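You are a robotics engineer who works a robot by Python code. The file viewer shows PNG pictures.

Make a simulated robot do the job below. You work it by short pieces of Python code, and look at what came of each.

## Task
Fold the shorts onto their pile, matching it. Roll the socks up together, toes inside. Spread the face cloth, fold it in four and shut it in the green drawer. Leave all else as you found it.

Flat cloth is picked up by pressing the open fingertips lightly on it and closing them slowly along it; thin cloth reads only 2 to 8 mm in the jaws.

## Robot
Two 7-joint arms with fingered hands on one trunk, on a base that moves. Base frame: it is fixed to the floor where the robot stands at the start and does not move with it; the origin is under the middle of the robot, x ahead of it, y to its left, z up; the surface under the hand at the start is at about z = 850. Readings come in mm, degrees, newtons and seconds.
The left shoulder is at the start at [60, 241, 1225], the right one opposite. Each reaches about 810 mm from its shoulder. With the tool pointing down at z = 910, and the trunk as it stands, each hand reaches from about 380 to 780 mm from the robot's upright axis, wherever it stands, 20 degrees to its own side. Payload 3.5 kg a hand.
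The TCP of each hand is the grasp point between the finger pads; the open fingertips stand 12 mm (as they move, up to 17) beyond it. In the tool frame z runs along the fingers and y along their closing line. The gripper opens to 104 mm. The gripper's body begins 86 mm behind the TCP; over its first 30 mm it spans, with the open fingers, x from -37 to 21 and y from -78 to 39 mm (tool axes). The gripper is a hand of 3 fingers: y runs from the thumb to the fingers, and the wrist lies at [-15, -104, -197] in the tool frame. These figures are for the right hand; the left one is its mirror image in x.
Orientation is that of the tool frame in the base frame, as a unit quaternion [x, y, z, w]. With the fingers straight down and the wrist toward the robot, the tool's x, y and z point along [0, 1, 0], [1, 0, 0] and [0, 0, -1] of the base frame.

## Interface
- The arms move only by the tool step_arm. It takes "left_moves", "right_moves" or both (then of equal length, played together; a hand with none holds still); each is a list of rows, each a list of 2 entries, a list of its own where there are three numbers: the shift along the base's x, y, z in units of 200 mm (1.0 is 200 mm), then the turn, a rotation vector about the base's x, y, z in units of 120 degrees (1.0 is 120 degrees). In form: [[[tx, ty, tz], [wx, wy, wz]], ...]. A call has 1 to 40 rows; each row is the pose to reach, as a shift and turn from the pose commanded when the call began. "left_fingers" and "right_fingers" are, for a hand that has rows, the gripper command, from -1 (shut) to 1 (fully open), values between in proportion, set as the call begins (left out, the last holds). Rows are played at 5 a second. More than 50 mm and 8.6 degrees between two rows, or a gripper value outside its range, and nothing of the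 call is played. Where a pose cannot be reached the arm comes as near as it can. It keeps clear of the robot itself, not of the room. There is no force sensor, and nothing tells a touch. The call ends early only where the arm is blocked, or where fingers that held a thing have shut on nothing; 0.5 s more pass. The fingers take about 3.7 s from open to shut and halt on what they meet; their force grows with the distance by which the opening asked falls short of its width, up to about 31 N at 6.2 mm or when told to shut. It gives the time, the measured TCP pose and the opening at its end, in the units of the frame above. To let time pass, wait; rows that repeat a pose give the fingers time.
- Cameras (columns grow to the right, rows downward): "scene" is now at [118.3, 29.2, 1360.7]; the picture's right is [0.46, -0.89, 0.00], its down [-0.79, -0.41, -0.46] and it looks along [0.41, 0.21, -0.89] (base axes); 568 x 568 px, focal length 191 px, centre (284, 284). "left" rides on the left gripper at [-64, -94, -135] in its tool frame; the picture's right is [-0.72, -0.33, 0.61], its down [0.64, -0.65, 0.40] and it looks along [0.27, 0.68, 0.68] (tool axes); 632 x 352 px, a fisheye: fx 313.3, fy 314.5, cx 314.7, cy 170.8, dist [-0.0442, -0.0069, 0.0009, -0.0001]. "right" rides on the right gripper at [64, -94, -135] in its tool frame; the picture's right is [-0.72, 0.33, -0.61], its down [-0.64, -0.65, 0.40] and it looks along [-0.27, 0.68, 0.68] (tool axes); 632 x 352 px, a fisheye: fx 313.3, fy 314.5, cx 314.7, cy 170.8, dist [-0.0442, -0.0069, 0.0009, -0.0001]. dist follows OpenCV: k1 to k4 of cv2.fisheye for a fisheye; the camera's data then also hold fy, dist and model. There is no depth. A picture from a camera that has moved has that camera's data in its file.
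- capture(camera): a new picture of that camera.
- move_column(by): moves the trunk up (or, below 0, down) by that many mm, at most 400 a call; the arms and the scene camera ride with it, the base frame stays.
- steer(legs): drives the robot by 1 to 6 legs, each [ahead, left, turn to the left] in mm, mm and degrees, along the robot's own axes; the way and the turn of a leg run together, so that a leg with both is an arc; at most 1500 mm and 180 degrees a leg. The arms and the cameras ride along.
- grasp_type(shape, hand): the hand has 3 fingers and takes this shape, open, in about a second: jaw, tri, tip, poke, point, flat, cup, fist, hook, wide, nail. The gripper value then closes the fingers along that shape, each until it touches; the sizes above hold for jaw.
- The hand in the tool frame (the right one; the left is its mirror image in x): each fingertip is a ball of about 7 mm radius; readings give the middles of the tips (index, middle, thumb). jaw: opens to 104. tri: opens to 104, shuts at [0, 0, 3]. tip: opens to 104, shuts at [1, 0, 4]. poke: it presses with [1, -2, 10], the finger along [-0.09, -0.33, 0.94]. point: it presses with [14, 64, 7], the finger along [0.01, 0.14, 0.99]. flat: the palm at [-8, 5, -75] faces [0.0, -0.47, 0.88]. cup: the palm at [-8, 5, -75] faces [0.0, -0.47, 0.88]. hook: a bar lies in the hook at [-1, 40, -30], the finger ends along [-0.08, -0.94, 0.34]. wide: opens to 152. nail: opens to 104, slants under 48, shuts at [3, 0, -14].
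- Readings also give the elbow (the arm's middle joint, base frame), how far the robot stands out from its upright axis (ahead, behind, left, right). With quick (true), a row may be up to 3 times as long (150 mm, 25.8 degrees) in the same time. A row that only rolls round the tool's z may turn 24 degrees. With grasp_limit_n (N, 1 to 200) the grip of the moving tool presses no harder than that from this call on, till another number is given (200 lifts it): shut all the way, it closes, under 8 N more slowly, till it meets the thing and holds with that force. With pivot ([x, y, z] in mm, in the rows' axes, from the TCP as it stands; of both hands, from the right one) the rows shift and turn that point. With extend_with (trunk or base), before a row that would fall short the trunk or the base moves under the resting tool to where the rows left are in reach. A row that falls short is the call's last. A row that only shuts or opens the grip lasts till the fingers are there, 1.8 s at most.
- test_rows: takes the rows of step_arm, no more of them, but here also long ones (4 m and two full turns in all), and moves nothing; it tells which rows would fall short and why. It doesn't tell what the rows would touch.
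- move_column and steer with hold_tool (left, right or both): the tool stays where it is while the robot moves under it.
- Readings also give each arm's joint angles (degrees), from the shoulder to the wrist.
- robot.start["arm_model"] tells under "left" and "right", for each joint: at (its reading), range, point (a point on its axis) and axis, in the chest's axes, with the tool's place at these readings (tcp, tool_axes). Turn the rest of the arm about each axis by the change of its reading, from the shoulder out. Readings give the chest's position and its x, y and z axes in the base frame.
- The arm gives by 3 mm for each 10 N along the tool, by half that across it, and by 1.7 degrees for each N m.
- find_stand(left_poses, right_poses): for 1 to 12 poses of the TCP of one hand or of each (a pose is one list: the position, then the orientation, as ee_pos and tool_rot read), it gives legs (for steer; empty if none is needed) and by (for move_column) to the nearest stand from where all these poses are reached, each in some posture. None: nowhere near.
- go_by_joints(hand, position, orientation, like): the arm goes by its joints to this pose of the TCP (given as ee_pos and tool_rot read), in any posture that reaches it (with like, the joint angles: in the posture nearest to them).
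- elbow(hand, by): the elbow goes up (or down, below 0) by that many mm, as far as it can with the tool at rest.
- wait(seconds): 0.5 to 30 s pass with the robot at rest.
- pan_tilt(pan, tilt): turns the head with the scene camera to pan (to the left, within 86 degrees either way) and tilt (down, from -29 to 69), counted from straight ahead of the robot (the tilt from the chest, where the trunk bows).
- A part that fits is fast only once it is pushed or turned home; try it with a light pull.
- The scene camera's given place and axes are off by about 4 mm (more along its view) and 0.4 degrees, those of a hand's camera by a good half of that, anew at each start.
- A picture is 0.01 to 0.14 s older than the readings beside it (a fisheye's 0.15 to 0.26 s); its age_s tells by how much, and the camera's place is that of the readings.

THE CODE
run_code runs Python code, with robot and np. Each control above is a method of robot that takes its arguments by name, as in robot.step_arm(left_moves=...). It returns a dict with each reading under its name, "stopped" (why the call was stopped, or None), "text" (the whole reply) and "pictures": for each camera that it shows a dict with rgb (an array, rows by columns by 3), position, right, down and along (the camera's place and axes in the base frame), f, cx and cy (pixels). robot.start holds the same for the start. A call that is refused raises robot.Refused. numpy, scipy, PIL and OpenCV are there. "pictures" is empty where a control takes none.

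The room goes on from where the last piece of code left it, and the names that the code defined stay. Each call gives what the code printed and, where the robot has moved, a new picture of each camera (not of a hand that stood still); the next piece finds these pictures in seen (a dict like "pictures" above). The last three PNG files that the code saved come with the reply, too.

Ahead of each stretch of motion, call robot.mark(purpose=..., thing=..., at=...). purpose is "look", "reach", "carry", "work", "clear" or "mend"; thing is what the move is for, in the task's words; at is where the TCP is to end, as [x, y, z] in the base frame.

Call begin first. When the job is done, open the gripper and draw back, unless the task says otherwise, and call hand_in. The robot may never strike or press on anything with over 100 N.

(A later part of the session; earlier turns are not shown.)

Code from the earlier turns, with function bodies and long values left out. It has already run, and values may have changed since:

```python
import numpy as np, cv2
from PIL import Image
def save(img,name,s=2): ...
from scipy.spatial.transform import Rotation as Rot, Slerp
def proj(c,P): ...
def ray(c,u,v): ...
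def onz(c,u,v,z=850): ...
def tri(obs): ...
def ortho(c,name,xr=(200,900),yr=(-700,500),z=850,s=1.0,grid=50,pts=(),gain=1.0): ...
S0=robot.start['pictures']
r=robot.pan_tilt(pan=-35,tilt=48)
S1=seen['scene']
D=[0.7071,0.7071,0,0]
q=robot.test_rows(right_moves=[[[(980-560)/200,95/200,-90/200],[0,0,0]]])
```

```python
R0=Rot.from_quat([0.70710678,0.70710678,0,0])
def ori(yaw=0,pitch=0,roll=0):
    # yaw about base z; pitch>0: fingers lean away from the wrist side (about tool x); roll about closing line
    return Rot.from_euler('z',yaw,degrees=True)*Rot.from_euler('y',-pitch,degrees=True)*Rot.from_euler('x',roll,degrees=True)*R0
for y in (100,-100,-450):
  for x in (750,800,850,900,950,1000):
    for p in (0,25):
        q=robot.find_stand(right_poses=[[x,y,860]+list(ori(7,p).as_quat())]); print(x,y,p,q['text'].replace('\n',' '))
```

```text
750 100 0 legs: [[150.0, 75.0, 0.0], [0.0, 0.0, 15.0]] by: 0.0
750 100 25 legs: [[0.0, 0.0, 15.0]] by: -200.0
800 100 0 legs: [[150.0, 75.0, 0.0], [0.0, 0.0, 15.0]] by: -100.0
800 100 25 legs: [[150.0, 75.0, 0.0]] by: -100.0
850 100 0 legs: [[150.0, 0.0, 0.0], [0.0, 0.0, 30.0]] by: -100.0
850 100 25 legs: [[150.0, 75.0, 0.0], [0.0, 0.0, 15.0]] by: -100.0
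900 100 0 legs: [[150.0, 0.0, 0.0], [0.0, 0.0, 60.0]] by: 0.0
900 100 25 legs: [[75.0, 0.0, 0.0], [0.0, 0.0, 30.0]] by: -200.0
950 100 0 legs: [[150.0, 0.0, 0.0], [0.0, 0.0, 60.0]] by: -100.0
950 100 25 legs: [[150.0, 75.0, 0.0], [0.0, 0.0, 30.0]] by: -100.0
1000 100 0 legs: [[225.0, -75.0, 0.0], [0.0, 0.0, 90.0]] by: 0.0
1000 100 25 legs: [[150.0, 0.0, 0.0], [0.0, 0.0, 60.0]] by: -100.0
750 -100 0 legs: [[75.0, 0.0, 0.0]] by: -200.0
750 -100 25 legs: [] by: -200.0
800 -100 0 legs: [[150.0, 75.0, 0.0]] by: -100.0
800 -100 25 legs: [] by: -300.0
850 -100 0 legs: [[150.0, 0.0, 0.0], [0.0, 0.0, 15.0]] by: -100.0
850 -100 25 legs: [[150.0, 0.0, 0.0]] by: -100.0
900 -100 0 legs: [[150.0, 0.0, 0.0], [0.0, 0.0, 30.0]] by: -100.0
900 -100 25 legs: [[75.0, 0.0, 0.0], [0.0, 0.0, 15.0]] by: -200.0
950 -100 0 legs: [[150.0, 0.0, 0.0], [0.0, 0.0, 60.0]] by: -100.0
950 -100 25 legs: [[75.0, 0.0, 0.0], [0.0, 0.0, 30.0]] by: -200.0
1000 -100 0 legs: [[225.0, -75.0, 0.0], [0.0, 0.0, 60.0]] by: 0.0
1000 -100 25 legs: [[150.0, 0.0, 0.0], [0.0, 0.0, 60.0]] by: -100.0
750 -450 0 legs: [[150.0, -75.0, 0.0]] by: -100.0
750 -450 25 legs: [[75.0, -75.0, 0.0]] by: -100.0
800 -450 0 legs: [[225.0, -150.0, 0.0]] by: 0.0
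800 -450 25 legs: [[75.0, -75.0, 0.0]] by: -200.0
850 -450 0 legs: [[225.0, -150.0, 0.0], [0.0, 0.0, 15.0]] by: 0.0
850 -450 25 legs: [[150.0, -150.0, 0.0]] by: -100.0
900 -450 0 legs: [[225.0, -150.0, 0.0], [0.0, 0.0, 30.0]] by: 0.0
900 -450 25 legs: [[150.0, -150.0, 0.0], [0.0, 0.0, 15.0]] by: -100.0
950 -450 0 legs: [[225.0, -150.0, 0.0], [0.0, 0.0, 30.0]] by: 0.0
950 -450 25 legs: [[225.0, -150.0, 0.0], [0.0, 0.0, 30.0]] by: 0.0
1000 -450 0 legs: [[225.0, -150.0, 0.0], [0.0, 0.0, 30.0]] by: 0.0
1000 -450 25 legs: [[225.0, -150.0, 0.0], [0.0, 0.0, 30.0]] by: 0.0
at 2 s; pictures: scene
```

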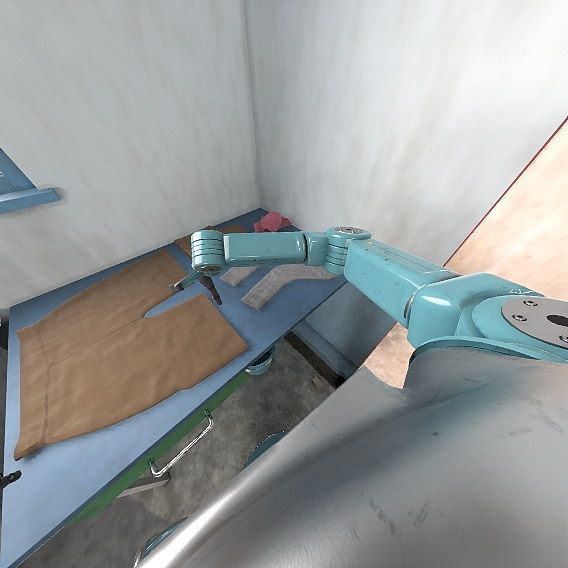

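```python
AM=robot.start['arm_model']
ST=dict(robot.start); ST.update({k:v for k,v in r.items() if k!='pictures'})
CMD={}
def sync(h=None):
    for k in (['left','right'] if h is None else [h]):
        CMD[k]=(np.array(ST[k+'_ee_pos'],float),Rot.from_quat(ST[k+'_tool_rot']))
sync()
def upd(r):
    ST.update({k:v for k,v in r.items() if k!='pictures'}); return r
# table frame
TH=np.radians(7.5); U=np.array([np.cos(TH),np.sin(TH),0]); V=np.array([-np.sin(TH),np.cos(TH),0]); Z=np.array([0,0,1.])
def T(u,v,z): return u*U+v*V+z*Z
def iT(p): p=np.asarray(p,float); return np.array([p@U,p@V,p[2]])
def O(yaw=0,pitch=0,roll=0): return ori(yaw+7.5,pitch,roll)
def status():
    print('t',ST['time_s'],'stopped',ST['stopped'],'base',ST['robot x, y, heading'],'uv',iT(list(ST['robot x, y, heading'][:2])+[0])[:2].round(),'chest',iT(ST['chest position']).round(),'pitch',round(np.degrees(np.arcsin(-ST['chest axes'][0][2])),1),'travel',ST['trunk travel left (down, up)'],'out',ST['stands out'])
    for h in ('left','right'):
        R=Rot.from_quat(ST[h+'_tool_rot']); e=(R*R0.inv()).as_euler('ZYX',degrees=True)
        print(' ',h,'uvz',iT(ST[h+'_ee_pos']).round(1),'cmd',iT(CMD[h][0]).round(1),'ypr',np.round([e[0]-7.5,-e[1],e[2]],1),'open',ST[h+'_opening'],'q',np.round(ST[h+'_joint angles']).astype(int).tolist(),'elb',iT(ST[h+'_elbow']).round())
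def fk(h,q):
    m=AM[h]; Rm=np.eye(3); t=np.zeros(3); pts=[]
    for i in range(7):
        p=np.array(m['point'][i]); a=np.array(m['axis'][i]); a=a/np.linalg.norm(a)
        pts.append(Rm@p+t)
        Ri=Rot.from_rotvec(a*np.radians(q[i]-m['at'][i])).as_matrix()
        t=t+Rm@(p-Ri@p); Rm=Rm@Ri
    return Rm@np.array(m['tcp'])+t, Rm@np.array(m['tool_axes']).T, pts
from scipy.optimize import least_squares
def chest_now(): return np.array(ST['chest position'],float),np.array(ST['chest axes'],float).T
def ik(h,P,R,chest=None,q0=None,w=0.02):
    cp,cR=chest if chest is not None else chest_now()
    p=cR.T@(np.asarray(P)-cp); Rt=cR.T@R.as_matrix()
    q0=np.array(ST[h+'_joint angles'] if q0 is None else q0,float); rg=np.array(AM[h]['range'])
    q0=np.clip(q0,rg[:,0]+1,rg[:,1]-1)
    def f(q):
        a,b,_=fk(h,q); return np.r_[a-p,Rot.from_matrix(b@Rt.T).as_rotvec()*200,w*(q-q0)]
    s=least_squares(f,q0,bounds=(rg[:,0],rg[:,1]),max_nfev=60)
    e=f(s.x); return s.x,np.linalg.norm(e[:3]),np.degrees(np.linalg.norm(e[3:6])/200),cR@fk(h,s.x)[2][3]+cp
from scipy.interpolate import PchipInterpolator
def plan(ways,speed=35,rspeed=7.0,ease=True,nmin=1,smooth=True):
    # ways: {hand:[(P,R),...]} equal lengths; returns {hand:[(P,R)...]} sampled on a flowing path
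    hs=list(ways); n=len(ways[hs[0]]); full={h:[CMD[h]]+[(np.asarray(p,float),q) for p,q in ways[h]] for h in hs}
    sp=np.broadcast_to(speed,(n,)); seg=[]
    for i in range(n):
        d=1e-3
        for h in hs:
            a,b=full[h][i],full[h][i+1]
            d=max(d,np.linalg.norm(b[0]-a[0])/sp[i],np.degrees((b[1]*a[1].inv()).magnitude())/rspeed)
        seg.append(d)
    ts=np.r_[0,np.cumsum(seg)]
    N=max(nmin,int(np.ceil(ts[-1]*(1.15 if ease else 1))))
    while True:
        s=np.arange(1,N+1)/N
        if ease and N>3: s=0.65*s+0.35*(3*s*s-2*s**3)
        tt=np.minimum(s*ts[-1],ts[-1]); out={}; ok=True
        for h in hs:
            PP=np.array([a[0] for a in full[h]])
            if smooth and n>1:
                Q=PchipInterpolator(ts,np.array([iT(p) for p in PP]))(tt); Ps=np.array([T(*q) for q in Q])
            else: Ps=np.stack([np.interp(tt,ts,PP[:,k]) for k in range(3)],1)
            Rs=Slerp(ts,Rot.concatenate([a[1] for a in full[h]]))(tt)
            out[h]=[(Ps[i],Rs[i]) for i in range(N)]
            al=[CMD[h]]+out[h]
            for a,b in zip(al[:-1],al[1:]):
                if np.linalg.norm(b[0]-a[0])>48 or np.degrees((b[1]*a[1].inv()).magnitude())>8.4: ok=False
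        if ok: return out
        N+=1
def rows(h,path):
    p0,r0=CMD[h]; return [[list(map(float,(p-p0)/200)),list(map(float,np.degrees((q*r0.inv()).as_rotvec())/120))] for p,q in path]
def fing(mm): return float(np.clip(mm/52-1,-1,1))
def play(paths,lf=None,rf=None,**kw):
    N=len(next(iter(paths.values()))); i=0; r=None
    while i<N:
        j=min(N,i+40)
        # keep the turn of a call under 180 degrees
        for h in paths:
            for k in range(i,j):
                if np.degrees((paths[h][k][1]*CMD[h][1].inv()).magnitude())>172: j=min(j,max(k,i+1)); break
        a={h+'_moves':rows(h,paths[h][i:j]) for h in paths}
        if i==0:
            if lf is not None: a['left_fingers']=fing(lf)
            if rf is not None: a['right_fingers']=fing(rf)
        r=upd(robot.step_arm(**a,**kw))
        for h in paths: CMD[h]=paths[h][j-1]
        if r['stopped']:
            print('STOPPED:',r['stopped']); print(r['text'][:600]); sync(); return r
        i=j
    return r
def go(left=None,right=None,lf=None,rf=None,speed=35,rspeed=7.0,nmin=1,ease=True,smooth=True,test=False,**kw):
    ways={h:w for h,w in (('left',left),('right',right)) if w is not None}
    paths=plan(ways,speed,rspeed,ease,nmin,smooth)
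    if test:
        N=len(next(iter(paths.values()))); idx=np.unique(np.linspace(0,N-1,min(N,40)).round().astype(int))
        print(N,'rows;',robot.test_rows(**{h+'_moves':rows(h,[paths[h][i] for i in idx]) for h in paths})['text']); return
    return play(paths,lf,rf,**kw)
def mark(purpose,thing,at): robot.mark(purpose=purpose,thing=thing,at=[float(round(x,1)) for x in at])
def cap(c): return robot.capture(camera=c)['pictures'][c]
def toT(c):
    M=np.stack([U,V,Z]); d=dict(c)
    for k in ('position','right','down','along'): d[k]=M@np.asarray(c[k])
    return d
def top(c,name,ur=(280,1060),vr=(-750,420),z=850,s=1.1,**k): return ortho(toT(c),name,ur,vr,z,s,**k)
status()
for h in ('left','right'):
    cp,cR=chest_now(); a,b,pts=fk(h,ST[h+'_joint angles']); print(cR@a+cp, np.round(cR@b,2).tolist())
q=[90,0,0,2,0,0,0]; print([p.round() for p in fk('right',q)[2]],fk('right',q)[0].round(),fk('right',q)[1].round(2))
go(right=[(T(600,-420,1010),O(0,22))],test=True)
top(S0['scene'],'a.png')
```

```text
t 1.7 stopped None base [0.5, -1.5, -0.0] uv [ 0. -2.] chest [  40.   -5. 1227.] pitch 6.4 travel [-321.0, 433.0] out [640.0, 240.0, 500.0, 410.0]
  left uvz [365.  313.7 907.2] cmd [365.  313.7 907.2] ypr [-7.3  0.1  0.1] open 103.7 q [-24, 35, 26, 143, 38, -79, 14] elb [  15.  425. 1005.]
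  right uvz [ 544.7 -157.4  950.9] cmd [ 544.7 -157.4  950.9] ypr [-7.5 -0.   0. ] open 103.7 q [75, 26, -76, 97, 37, -82, 68] elb [ 278. -387. 1128.]
[320.86260711 358.60014066 907.03901138] [[-0.0, 1.0, 0.0], [1.0, 0.0, 0.0], [0.0, 0.0, -1.0]]
[560.41737017 -85.41181716 950.25333761] [[-0.0, 1.0, -0.0], [1.0, 0.0, -0.0], [-0.0, -0.0, -1.0]]
[array([  20., -174.,    0.]), array([  20., -240.,    0.]), array([ 110., -241.,    0.]), array([ 322., -241.,   29.]), array([ 412., -240.,    3.]), array([ 601., -240.,   10.]), array([ 656., -240.,   12.])] [ 822. -225.  -18.] [[-0.    0.57  0.82]
 [ 1.    0.    0.  ]
 [ 0.    0.82 -0.57]]
10 rows; every row is in reach
right fingertips at the last pose, as now bent (base frame): [[703.0, -325.0, 1029.0], [707.0, -342.0, 1028.0], [596.0, -345.0, 986.0]]
at 2 s; pictures: scene, a.png
```

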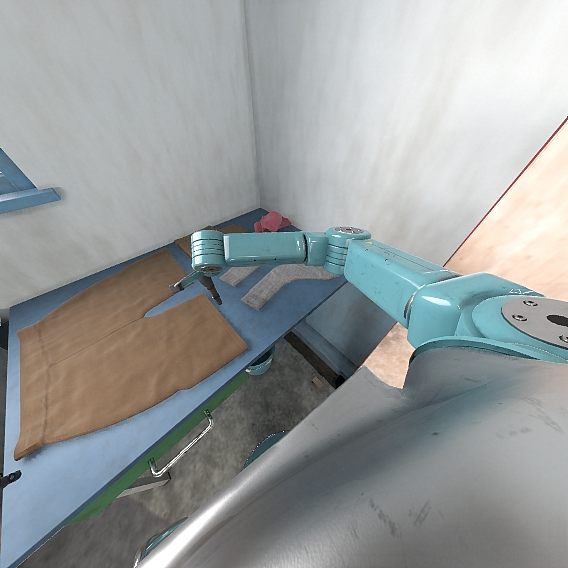

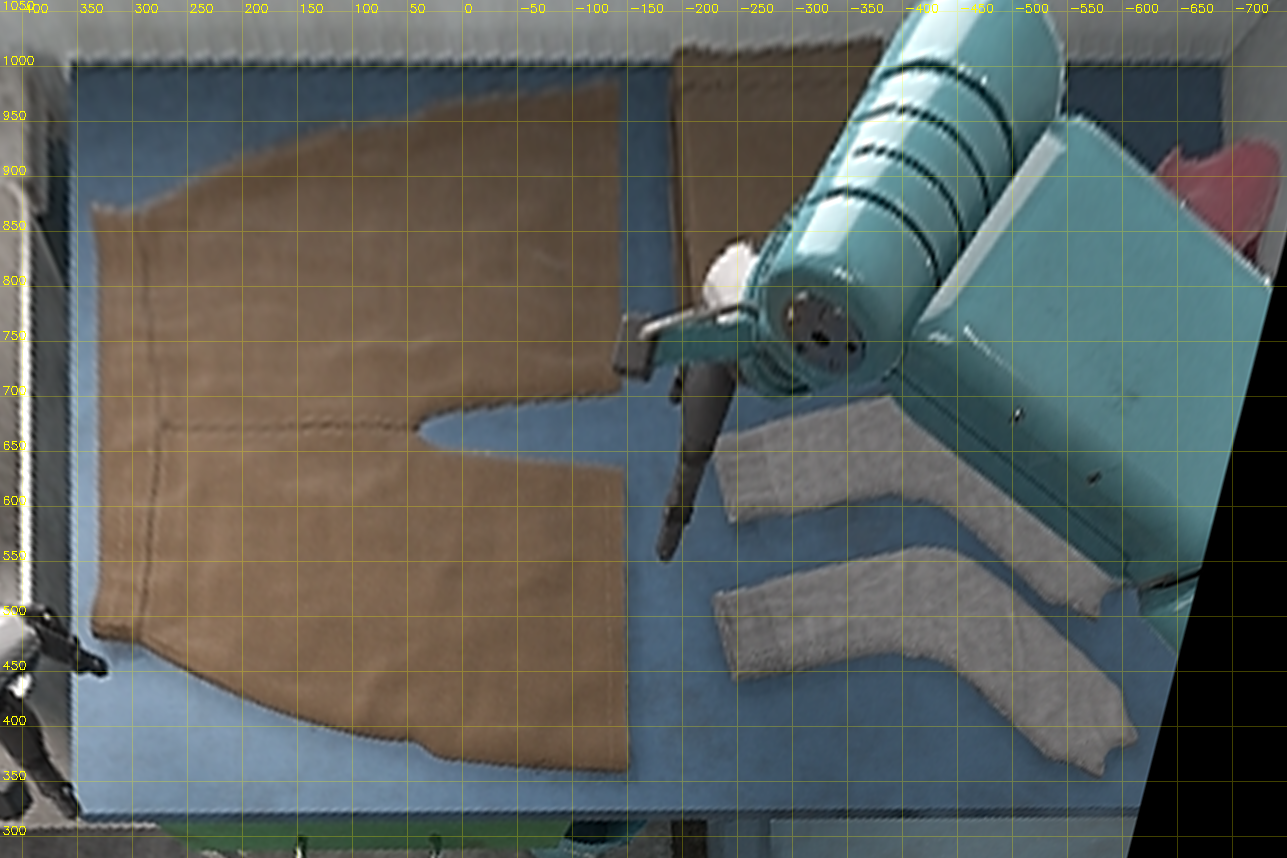

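```python
def onv(c,u,v,vv):
    c=toT(c); d=ray(c,u,v); return c['position']+d*(vv-c['position'][1])/d[1]
print([onv(S1,*p,-700).round() for p in [(445,268),(567,118),(365,365),(395,325),(338,378),(283,335)]])
P=T(610,-430,1010)
mark("look","pile of shorts",P)
r=go(right=[(P,O(0,20))])
status()
S2=cap('scene'); H2=cap('right')
top(S2,'a.png',ur=(600,1100),vr=(-750,-100),s=2,z=875)
save(H2['rgb'],'b.png',2)
top(H2,'c.png',ur=(600,1100),vr=(-750,-100),s=2,z=875)
```

```text
[array([ 103., -700.,  988.]), array([ 110., -700., 1328.]), array([  92., -700.,  195.]), array([ 107., -700.,  649.]), array([ 172., -700., -271.]), array([ 832., -700., -488.])]
t 4.3 stopped None base [0.6, -1.4, -0.0] uv [ 0. -1.] chest [  41.   -5. 1226.] pitch 6.5 travel [-321.0, 433.0] out [730.0, 240.0, 500.0, 550.0]
  left uvz [365.9 314.  906.8] cmd [365.  313.7 907.2] ypr [-7.3  0.   0.2] open 103.7 q [-24, 35, 26, 144, 38, -79, 14] elb [  15.  425. 1005.]
  right uvz [ 612.4 -429.8 1010.1] cmd [ 610. -430. 1010.] ypr [-0.  20.1 -0. ] open 103.7 q [75, 57, -71, 85, 53, -37, 32] elb [ 172. -507. 1166.]
at 4 s; pictures: scene, right, a.png, b.png, c.png
```

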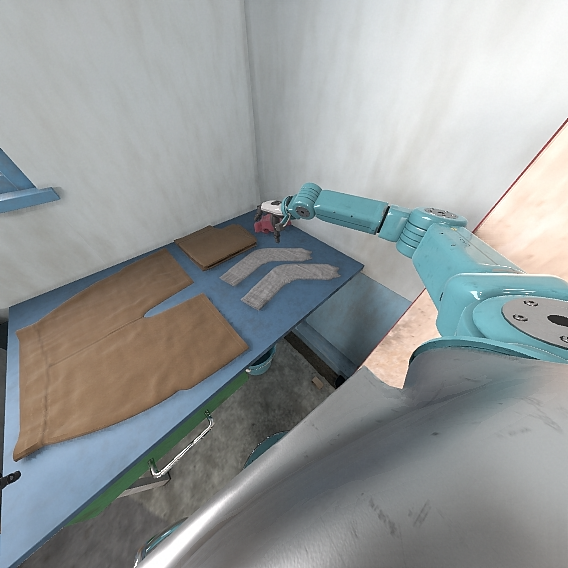

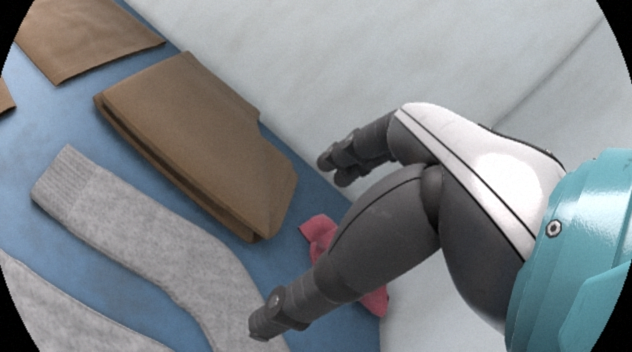

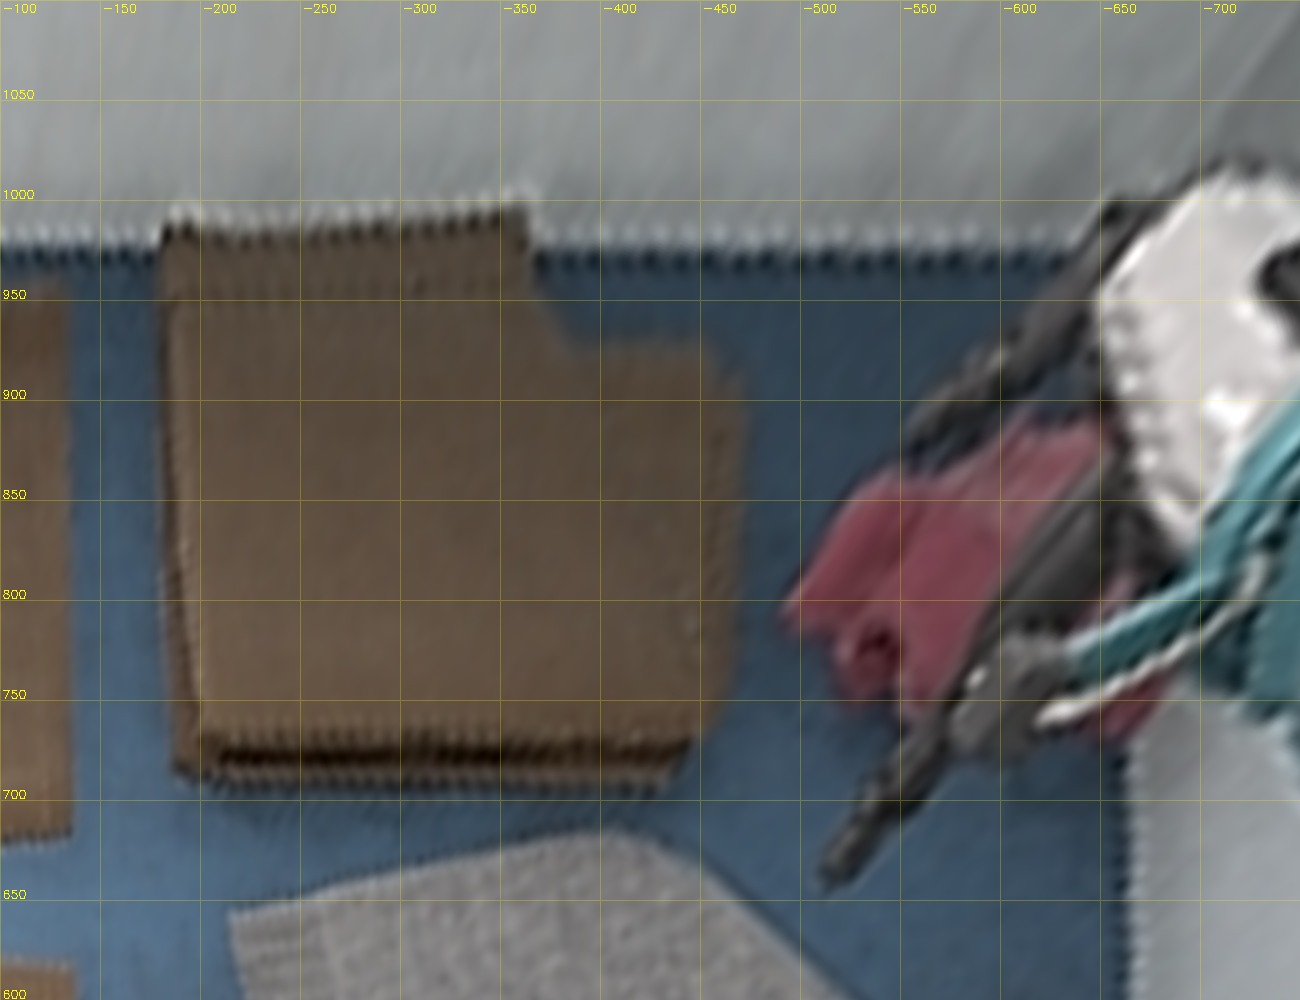

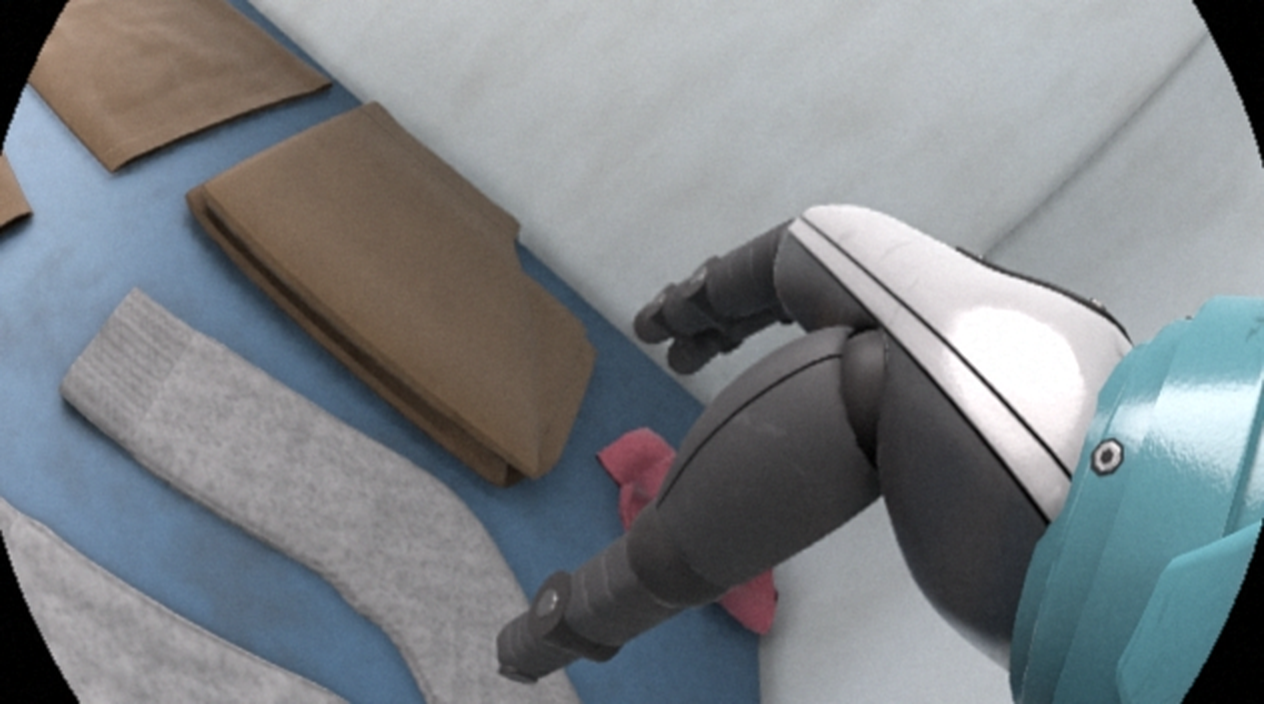

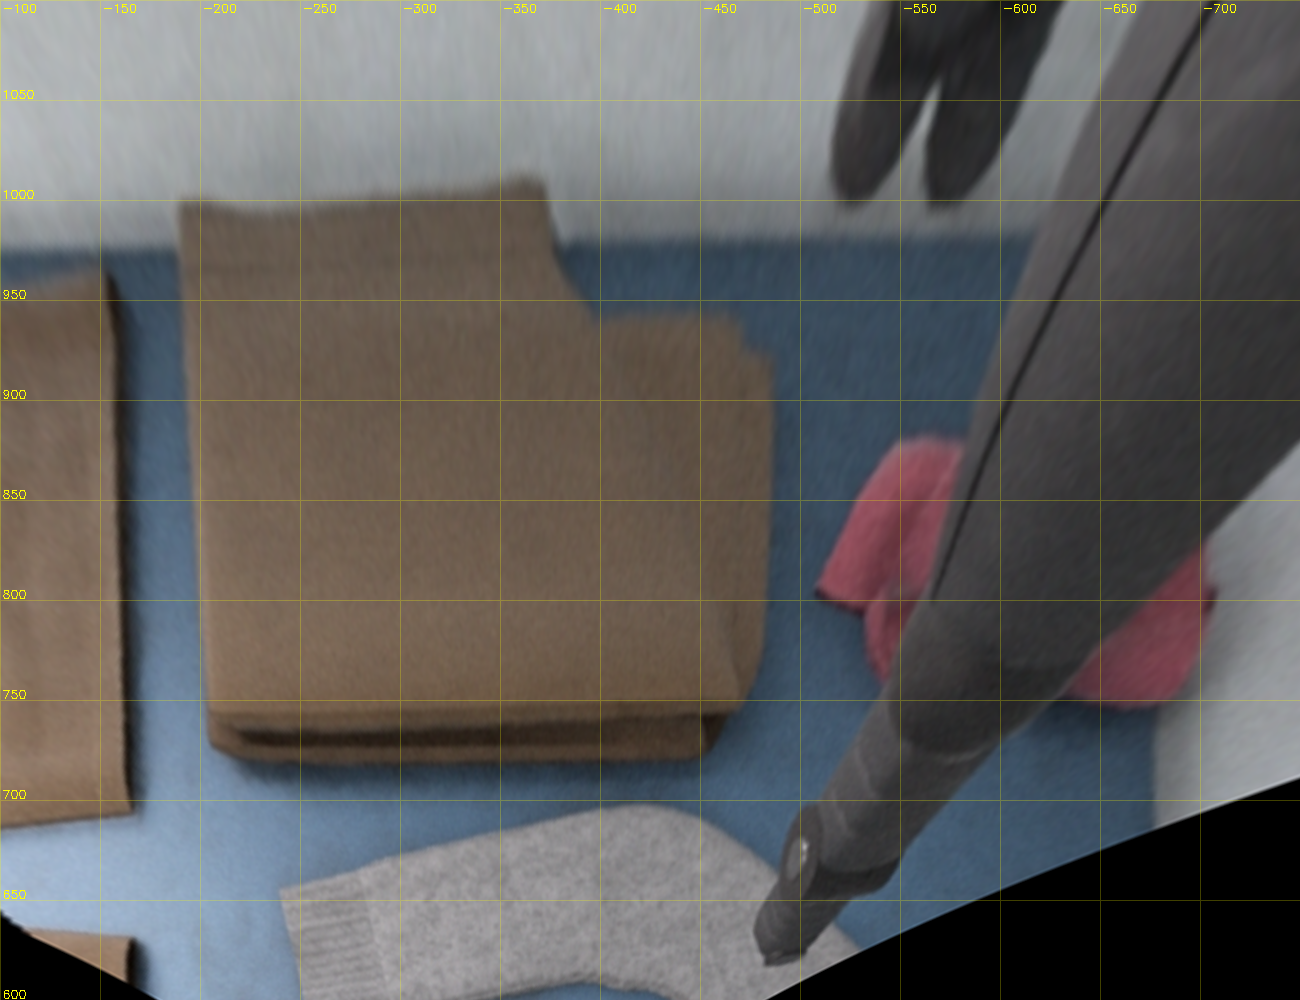

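```python
def crop(c,x0,y0,x1,y1,s,name,gain=1.0,pts=()):
    im=np.clip(c['rgb'][y0:y1,x0:x1].astype(float)*gain,0,255).astype(np.uint8)
    im=cv2.resize(im,None,fx=s,fy=s,interpolation=cv2.INTER_CUBIC)
    st=10 if (x1-x0)<=200 else 20
    for x in range((x0+st-1)//st*st,x1,st):
        X=int((x-x0+.5)*s); cv2.line(im,(X,0),(X,6),(255,255,0),1); cv2.putText(im,str(x),(X-10,18),0,.35,(255,255,0),1)
    for y in range((y0+st-1)//st*st,y1,st):
        Y=int((y-y0+.5)*s); cv2.line(im,(0,Y),(6,Y),(255,255,0),1); cv2.putText(im,str(y),(8,Y+4),0,.35,(255,255,0),1)
    for p in pts:
        u,v=proj(c,p); cv2.circle(im,(int((u-x0+.5)*s),int((v-y0+.5)*s)),3,(255,0,0),1)
    Image.fromarray(im).save(name)
crop(H2,0,0,320,260,4,'a.png',1.2)
crop(S0['right'],120,0,440,260,4,'b.png',1.2)
crop(S2,130,200,350,330,6,'c.png',1.2)
```

```text
at 4 s; pictures: a.png, b.png, c.png
```

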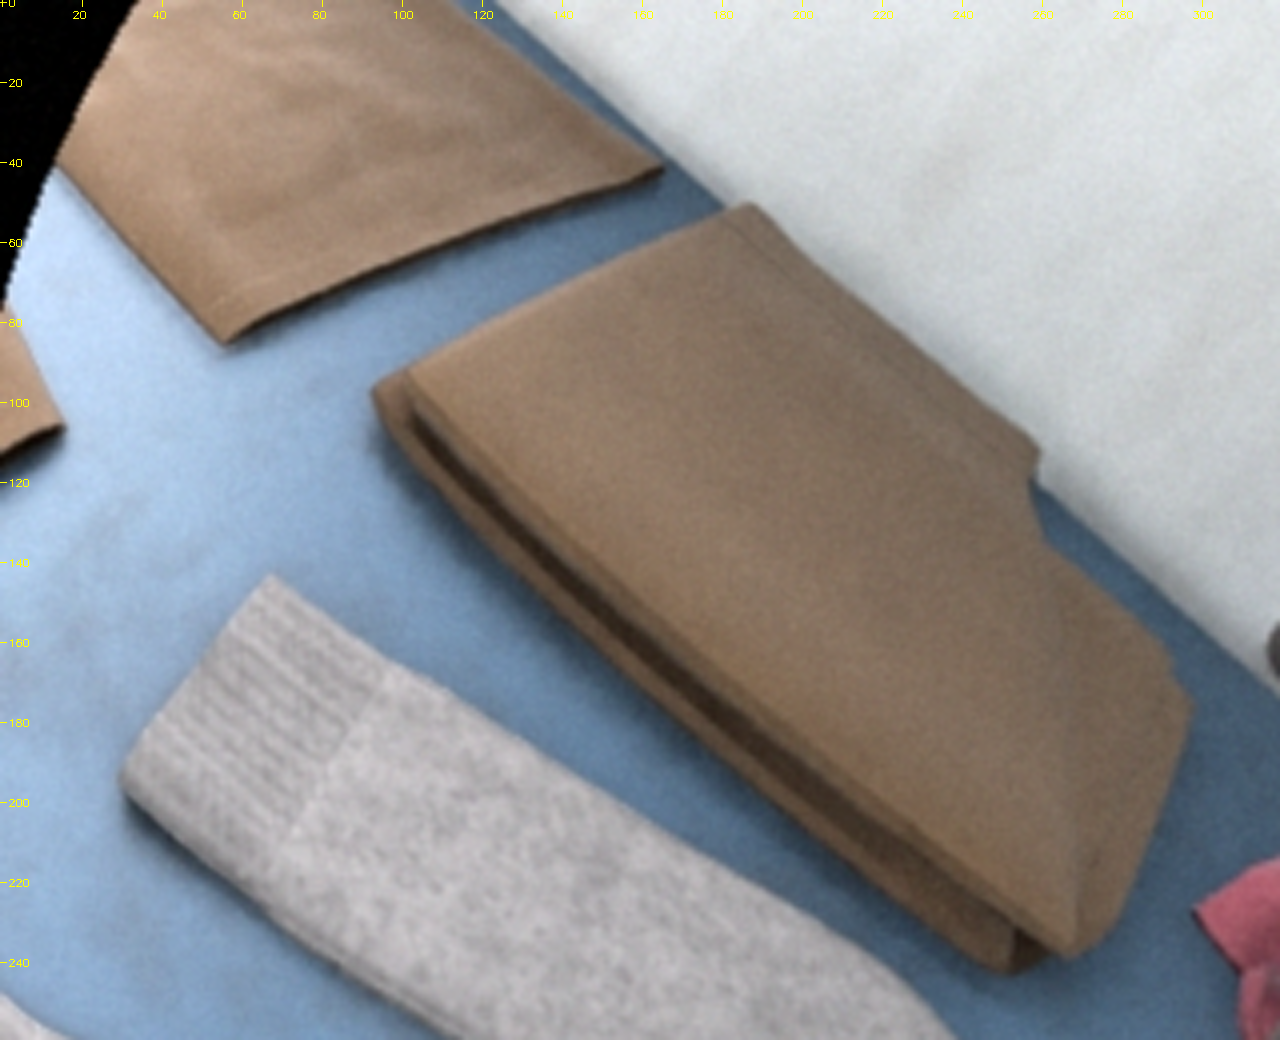

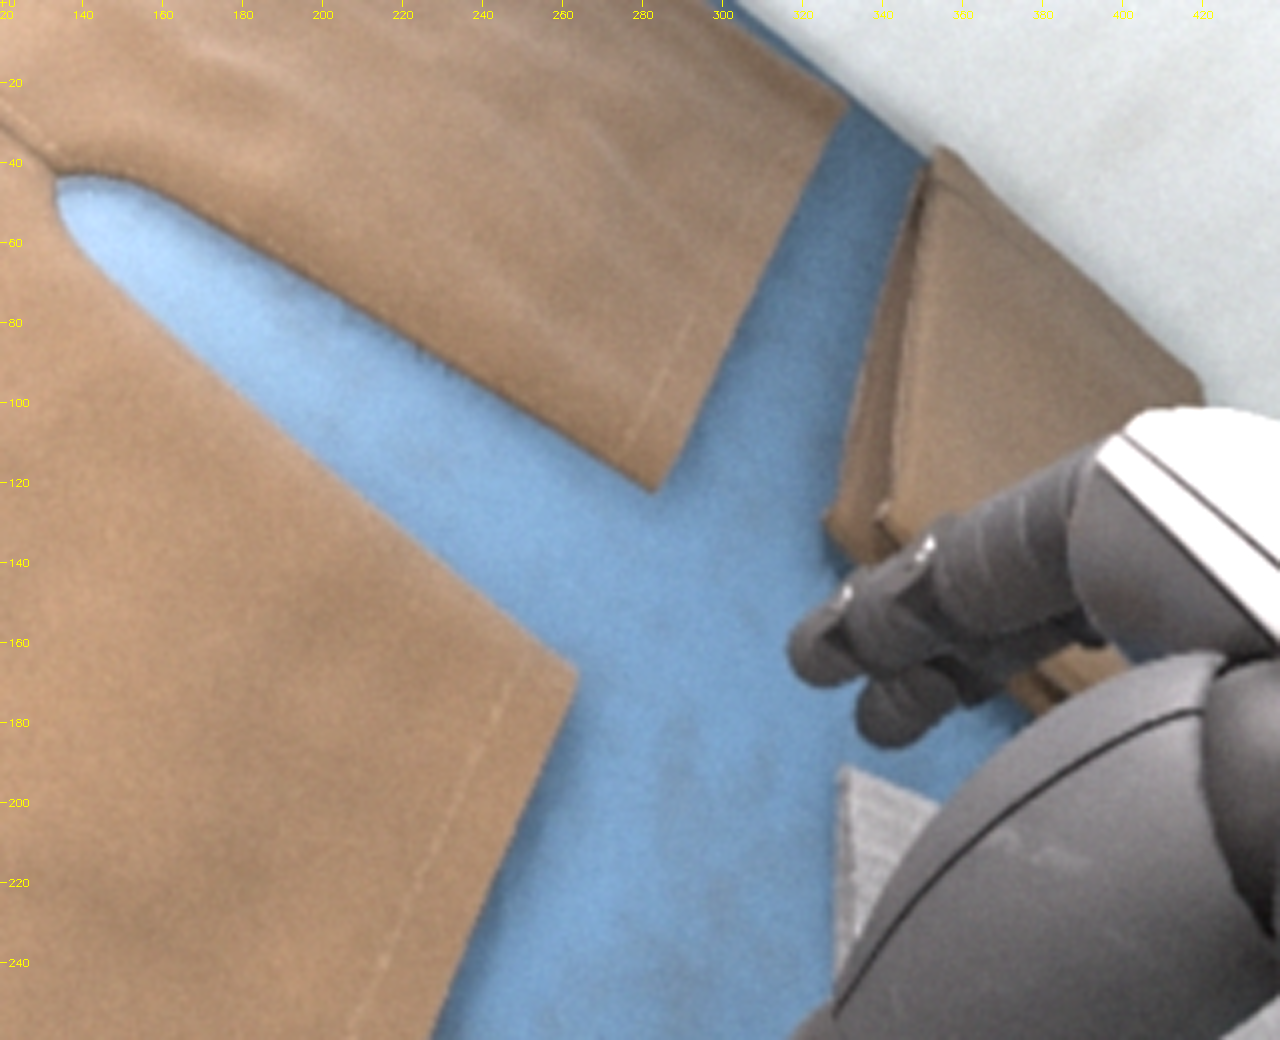

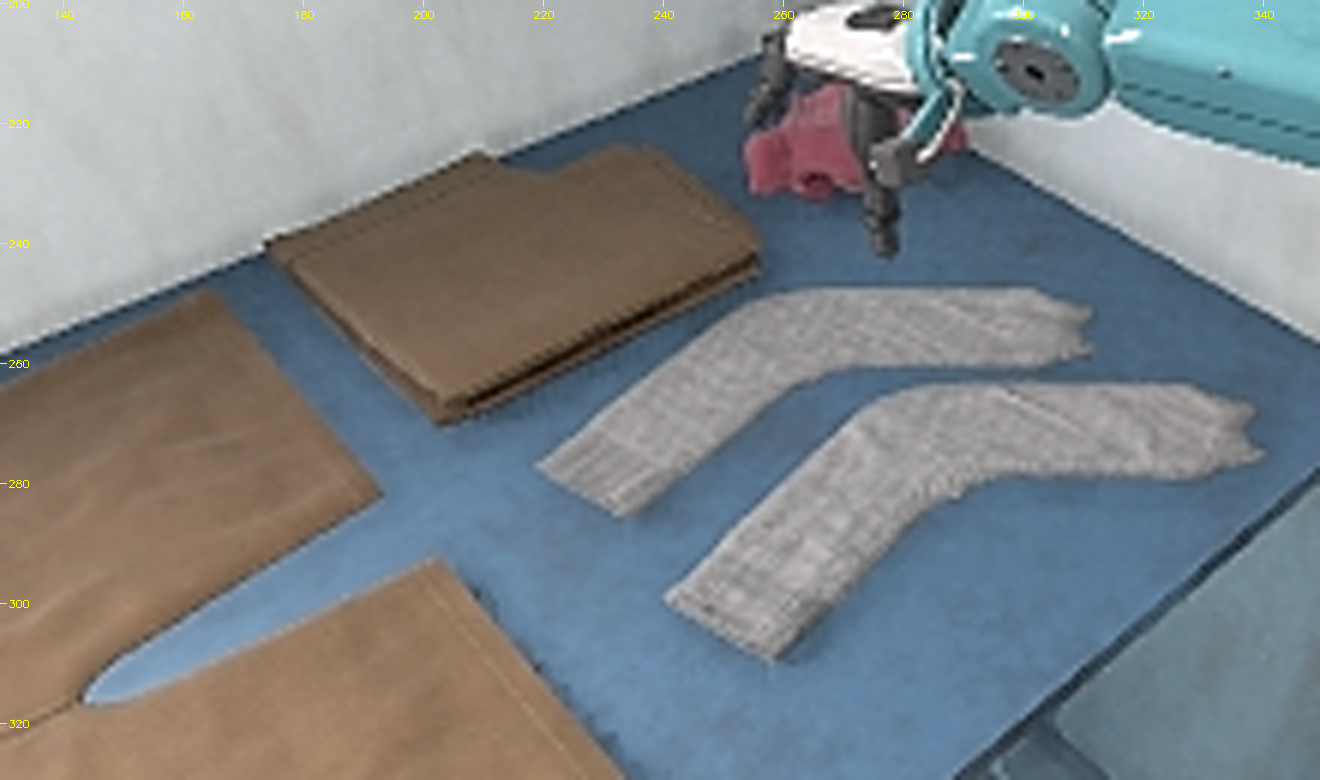

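```python
H0=S0['right']
F={'far hem outer':[(165,41),(331,25.5),(164,247.5)],'far hem inner':[(55.5,85),(283,122),(193.5,281.5)],'near hem inner':[(15.5,106),(264,167.5),(202.5,292)],
'cuff':[(67.5,142.5),(330,191),(218.5,277)],'pile waist L':[(187,50),(354.5,36),(173.5,240)],'pile top front L':[(101.5,91.5),(340,126.5),(203.5,265.5)],'pile low front L':[(92.5,97),(325.5,129),(203.5,270)],'pile waist R':[(259.5,112),(420,96),(210,224.5)]}
for k,(a,b,c) in F.items():
    P,e=tri([(H2,*a),(H0,*b)]); print(k,iT(P).round(1),np.round(e,1),'scene@z',iT(onz(S2,*c,P[2])).round(),'px err',(proj(S2,P)-c).round(1))
print('front R',iT(onz(H2,267,238,885)).round(),'hem corner',iT(onz(H2,291,162,877)).round(),iT(onz(H2,297,175,870)).round())
print('wall',[iT(onz(H2,*p,850)).round() for p in [(130,5),(178,47),(262,122),(316,168),(380,318),(381,350)]])
```

```text
far hem outer [ 989.2 -141.5  860.4] [2. 2.] scene@z [ 983. -133.  860.] px err [ 1.5 -1.4]
far hem inner [ 714.7 -146.1  851.8] [1.3 1.3] scene@z [ 711. -140.  852.] px err [ 1.  -1.4]
near hem inner [ 644.3 -147.9  853.4] [0.7 0.7] scene@z [ 639. -141.  853.] px err [ 1.  -1.9]
cuff [ 671.1 -228.2  853. ] [1.4 1.4] scene@z [ 667. -221.  853.] px err [ 1.1 -1.5]
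pile waist L [1000.8 -187.7  871.2] [2.1 2.1] scene@z [ 993. -183.  871.] px err [ 0.3 -1.2]
pile top front L [ 743.6 -205.1  875.4] [1.1 1.1] scene@z [ 739. -203.  875.] px err [ 0.  -0.9]
pile low front L [ 742.4 -195.7  859.6] [1.3 1.3] scene@z [ 734. -195.  860.] px err [-0.8 -1.2]
pile waist R [1007.7 -371.7  873.8] [1. 1.] scene@z [ 997. -366.  874.] px err [-0.1 -1.3]
front R [ 736. -465.  885.] hem corner [ 936. -465.  877.] [ 928. -487.  870.]
wall [array([1032.,    8.,  850.]), array([1036., -155.,  850.]), array([1037., -389.,  850.]), array([1047., -535.,  850.]), array([ 775., -715.,  850.]), array([ 712., -715.,  850.])]
at 4 s; pictures: none, as the robot has not moved
```

```python
def pose(P,R): return [float(x) for x in P]+[float(x) for x in R.as_quat()]
def fs(l=None,r=None):
    a={}
    if l: a['left_poses']=[pose(*p) for p in l]
    if r: a['right_poses']=[pose(*p) for p in r]
    return robot.find_stand(**a)['text'].replace('\n',' ')
for du in (0,-30,-60):
  for yl,yr,p,ro in [(10,20,0,0),(10,20,10,0),(10,20,20,0),(-20,50,0,30),(-30,60,0,45)]:
    print(du,yl,yr,p,ro,fs([(T(850+du,310,865),O(yl,p,ro))],[(T(965+du,-115,865),O(yr,p,-ro))]))
print(O(50,0,-30).apply([-15,-104,-197]),O(-20,0,30).apply([15,-104,-197]))
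```

```text
0 10 20 0 0 legs: None by: None
0 10 20 10 0 legs: None by: None
0 10 20 20 0 legs: [[150.0, 75.0, 0.0], [0.0, 0.0, 15.0]] by: -100.0
0 -20 50 0 30 legs: None by: None
0 -30 60 0 45 legs: [[150.0, 75.0, 0.0], [0.0, 0.0, 15.0]] by: -100.0
-30 10 20 0 0 legs: None by: None
-30 10 20 10 0 legs: [[150.0, 75.0, 0.0], [0.0, 0.0, 15.0]] by: -100.0
-30 10 20 20 0 legs: [[150.0, 75.0, 0.0], [0.0, 0.0, 15.0]] by: -100.0
-30 -20 50 0 30 legs: [[150.0, 75.0, 0.0], [0.0, 0.0, 15.0]] by: -100.0
-30 -30 60 0 45 legs: [[150.0, 75.0, 0.0], [0.0, 0.0, 15.0]] by: -100.0
-60 10 20 0 0 legs: [[150.0, 75.0, 0.0], [0.0, 0.0, 15.0]] by: -100.0
-60 10 20 10 0 legs: [[150.0, 75.0, 0.0], [0.0, 0.0, 15.0]] by: -100.0
-60 10 20 20 0 legs: [[150.0, 75.0, 0.0], [0.0, 0.0, 15.0]] by: -100.0
-60 -20 50 0 30 legs: [[150.0, 75.0, 0.0], [0.0, 0.0, 15.0]] by: -100.0
-60 -30 60 0 45 legs: [[150.0, 75.0, 0.0], [0.0, 0.0, 15.0]] by: -100.0
[-127.99724042  -41.7684256   178.10700455] [-120.04245365  -60.9729797   178.10700455]
at 4 s; pictures: scene
```

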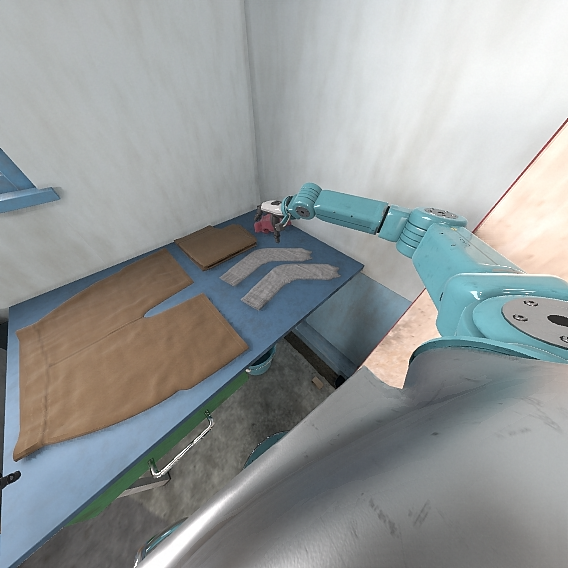

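```python
import time
t0=time.time()
for v0 in (-180,-100,-25,55):
  for z in (865,):
    for u in (860,890,920,950,980):
        print(v0,z,u,fs([(T(u,v0+225,z),O())],[(T(u,v0-225,z),O())]))
print(time.time()-t0)
for ul,ur in [(830,945),(820,935),(810,925),(800,945),(780,945),(760,945)]:
    print(ul,ur,fs([(T(ul,315,865),O(5))],[(T(ur,-122,865),O(8))]))
```

```text
-180 865 860 legs: [[225.0, -75.0, 0.0]] by: 0.0
-180 865 890 legs: None by: None
-180 865 920 legs: None by: None
-180 865 950 legs: None by: None
-180 865 980 legs: None by: None
-100 865 860 legs: [[225.0, -75.0, 0.0]] by: 0.0
-100 865 890 legs: None by: None
-100 865 920 legs: None by: None
-100 865 950 legs: None by: None
-100 865 980 legs: None by: None
-25 865 860 legs: [[150.0, 75.0, 0.0]] by: -100.0
-25 865 890 legs: None by: None
-25 865 920 legs: None by: None
-25 865 950 legs: None by: None
-25 865 980 legs: None by: None
55 865 860 legs: [[150.0, 75.0, 0.0]] by: -100.0
55 865 890 legs: None by: None
55 865 920 legs: None by: None
55 865 950 legs: None by: None
55 865 980 legs: None by: None
4.035368204116821
830 945 legs: None by: None
820 935 legs: None by: None
810 925 legs: [[150.0, 75.0, 0.0], [0.0, 0.0, 15.0]] by: -100.0
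800 945 legs: [[150.0, 75.0, 0.0], [0.0, 0.0, 30.0]] by: -100.0
780 945 legs: [[150.0, 75.0, 0.0], [0.0, 0.0, 30.0]] by: -100.0
760 945 legs: [[150.0, 75.0, 0.0], [0.0, 0.0, 30.0]] by: -100.0
at 4 s; pictures: scene
```

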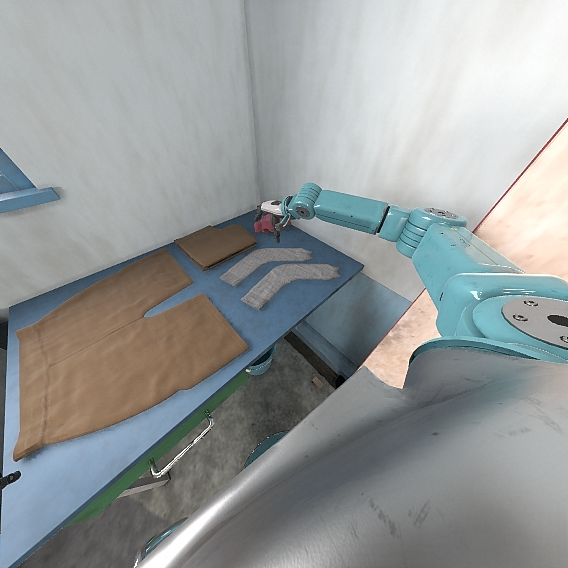

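```python
mark("reach","shorts",T(950,-118,866))
r=go(left=[(np.array([470,300,1030.]),ori(-3)),(np.array([640,110,1065.]),ori(-8))],right=[(np.array([650,-340,1045.]),ori(2,10)),(np.array([640,-330,1065.]),ori(-3))],lf=55,rf=55,speed=40)
status()
r=upd(robot.move_column(by=-100)); sync(); status()
print(ST['left_fingertips'],ST['right_fingertips'])
```

```text
t 7.5 stopped None base [0.5, -1.5, -0.0] uv [ 0. -2.] chest [  40.   -5. 1227.] pitch 6.4 travel [-321.0, 433.0] out [710.0, 240.0, 360.0, 520.0]
  left uvz [ 649.4   25.7 1064.6] cmd [ 648.9   25.5 1065. ] ypr [-15.5  -0.2   0.2] open 54.4 q [73, 12, -39, 76, 31, -91, 27] elb [ 377.  236. 1125.]
  right uvz [ 591.5 -410.2 1065.3] cmd [ 591.5 -410.7 1065. ] ypr [-10.6  -0.    0. ] open 54.1 q [89, 48, -71, 78, 63, -71, 33] elb [ 222. -478. 1206.]
t 9.3 stopped None base [0.4, -1.5, -0.0] uv [ 0. -2.] chest [  70.   -9. 1128.] pitch 11.4 travel [-221.0, 533.0] out [710.0, 240.0, 330.0, 520.0]
  left uvz [648.5  25.4 966.4] cmd [648.5  25.4 966.4] ypr [-15.5   0.2   0. ] open 54.4 q [70, 7, -29, 87, 21, -100, 23] elb [393. 217. 988.]
  right uvz [ 590.5 -411.   966.6] cmd [ 590.5 -411.   966.6] ypr [-10.6   0.2  -0.2] open 54.1 q [74, 44, -39, 89, 48, -86, 28] elb [ 244. -475. 1039.]
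[[-6.0, 34.3, 3.6], [11.2, 34.2, 4.6], [0.1, -36.1, 3.0]] [[5.8, 34.1, 3.8], [-11.7, 34.1, 4.5], [0.3, -35.5, 2.6]]
at 9 s; pictures: scene, right, left
```

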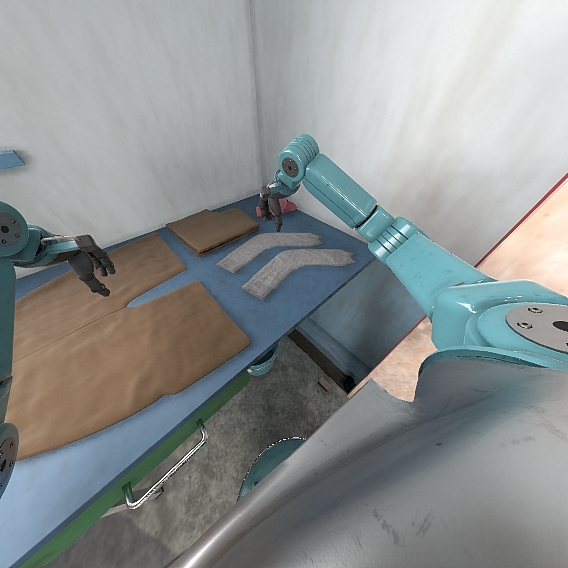

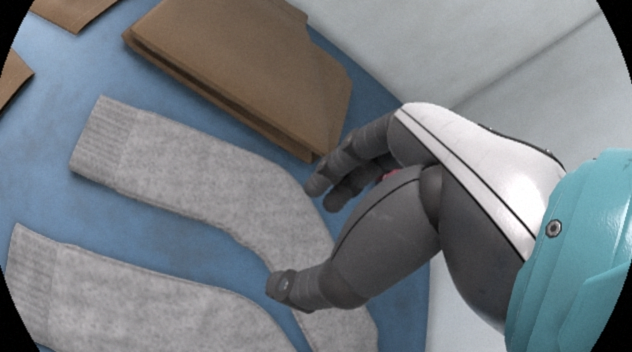

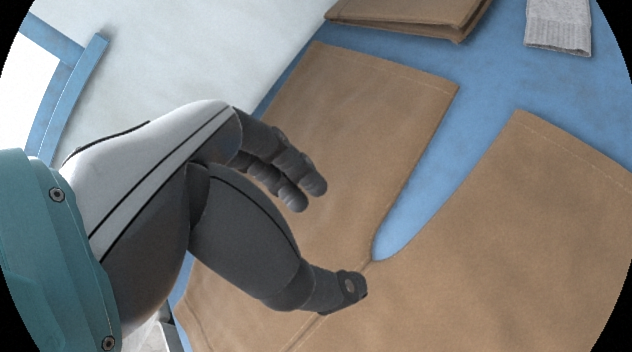

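```python
def base_uv():
    x,y,h=ST['robot x, y, heading']; p=iT([x,y,0]); return p[0],p[1],h-7.5
def leg_to(u,v,hd):
    x,y,h=ST['robot x, y, heading']; d=T(u,v,0)[:2]-[x,y]; dphi=(hd+7.5)-h
    a=np.radians(h+dphi/2); c,s=np.cos(a),np.sin(a); k=np.sinc(np.radians(dphi)/2/np.pi)
    return [float((c*d[0]+s*d[1])/k),float((-s*d[0]+c*d[1])/k),float(dphi)]
def drive(u,v,hd,**kw):
    l=leg_to(u,v,hd); print('leg',np.round(l,1)); r=upd(robot.steer(legs=[l],**kw)); sync(); status(); return r
drive(148,50,14)
upd(robot.pan_tilt(pan=-8,tilt=45))
S3=cap('scene'); HR=cap('right'); HL=cap('left')
top(S3,'a.png',z=853)
top(HR,'b.png',ur=(700,1060),vr=(-300,150),s=2,z=855)
top(HL,'c.png',ur=(600,1060),vr=(-50,450),s=2,z=855)
```

```text
leg [151.4  43.3  21.5]
t 11.1 stopped None base [141.2, 70.0, 22.0] uv [149.  51.] chest [ 217.   71. 1128.] pitch 11.5 travel [-222.0, 532.0] out [710.0, 240.0, 330.0, 520.0]
  left uvz [740.1 318.8 964.9] cmd [740.1 318.8 964.9] ypr [ 6.4 -0.2  0. ] open 54.4 q [70, 7, -29, 87, 21, -100, 23] elb [431. 400. 988.]
  right uvz [ 850.  -107.3  964.7] cmd [ 850.  -107.3  964.7] ypr [11.3  0.1 -0.2] open 54.1 q [74, 44, -39, 88, 48, -86, 28] elb [ 551. -296. 1039.]
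at 12 s; pictures: scene, right, left, a.png, b.png, c.png
```

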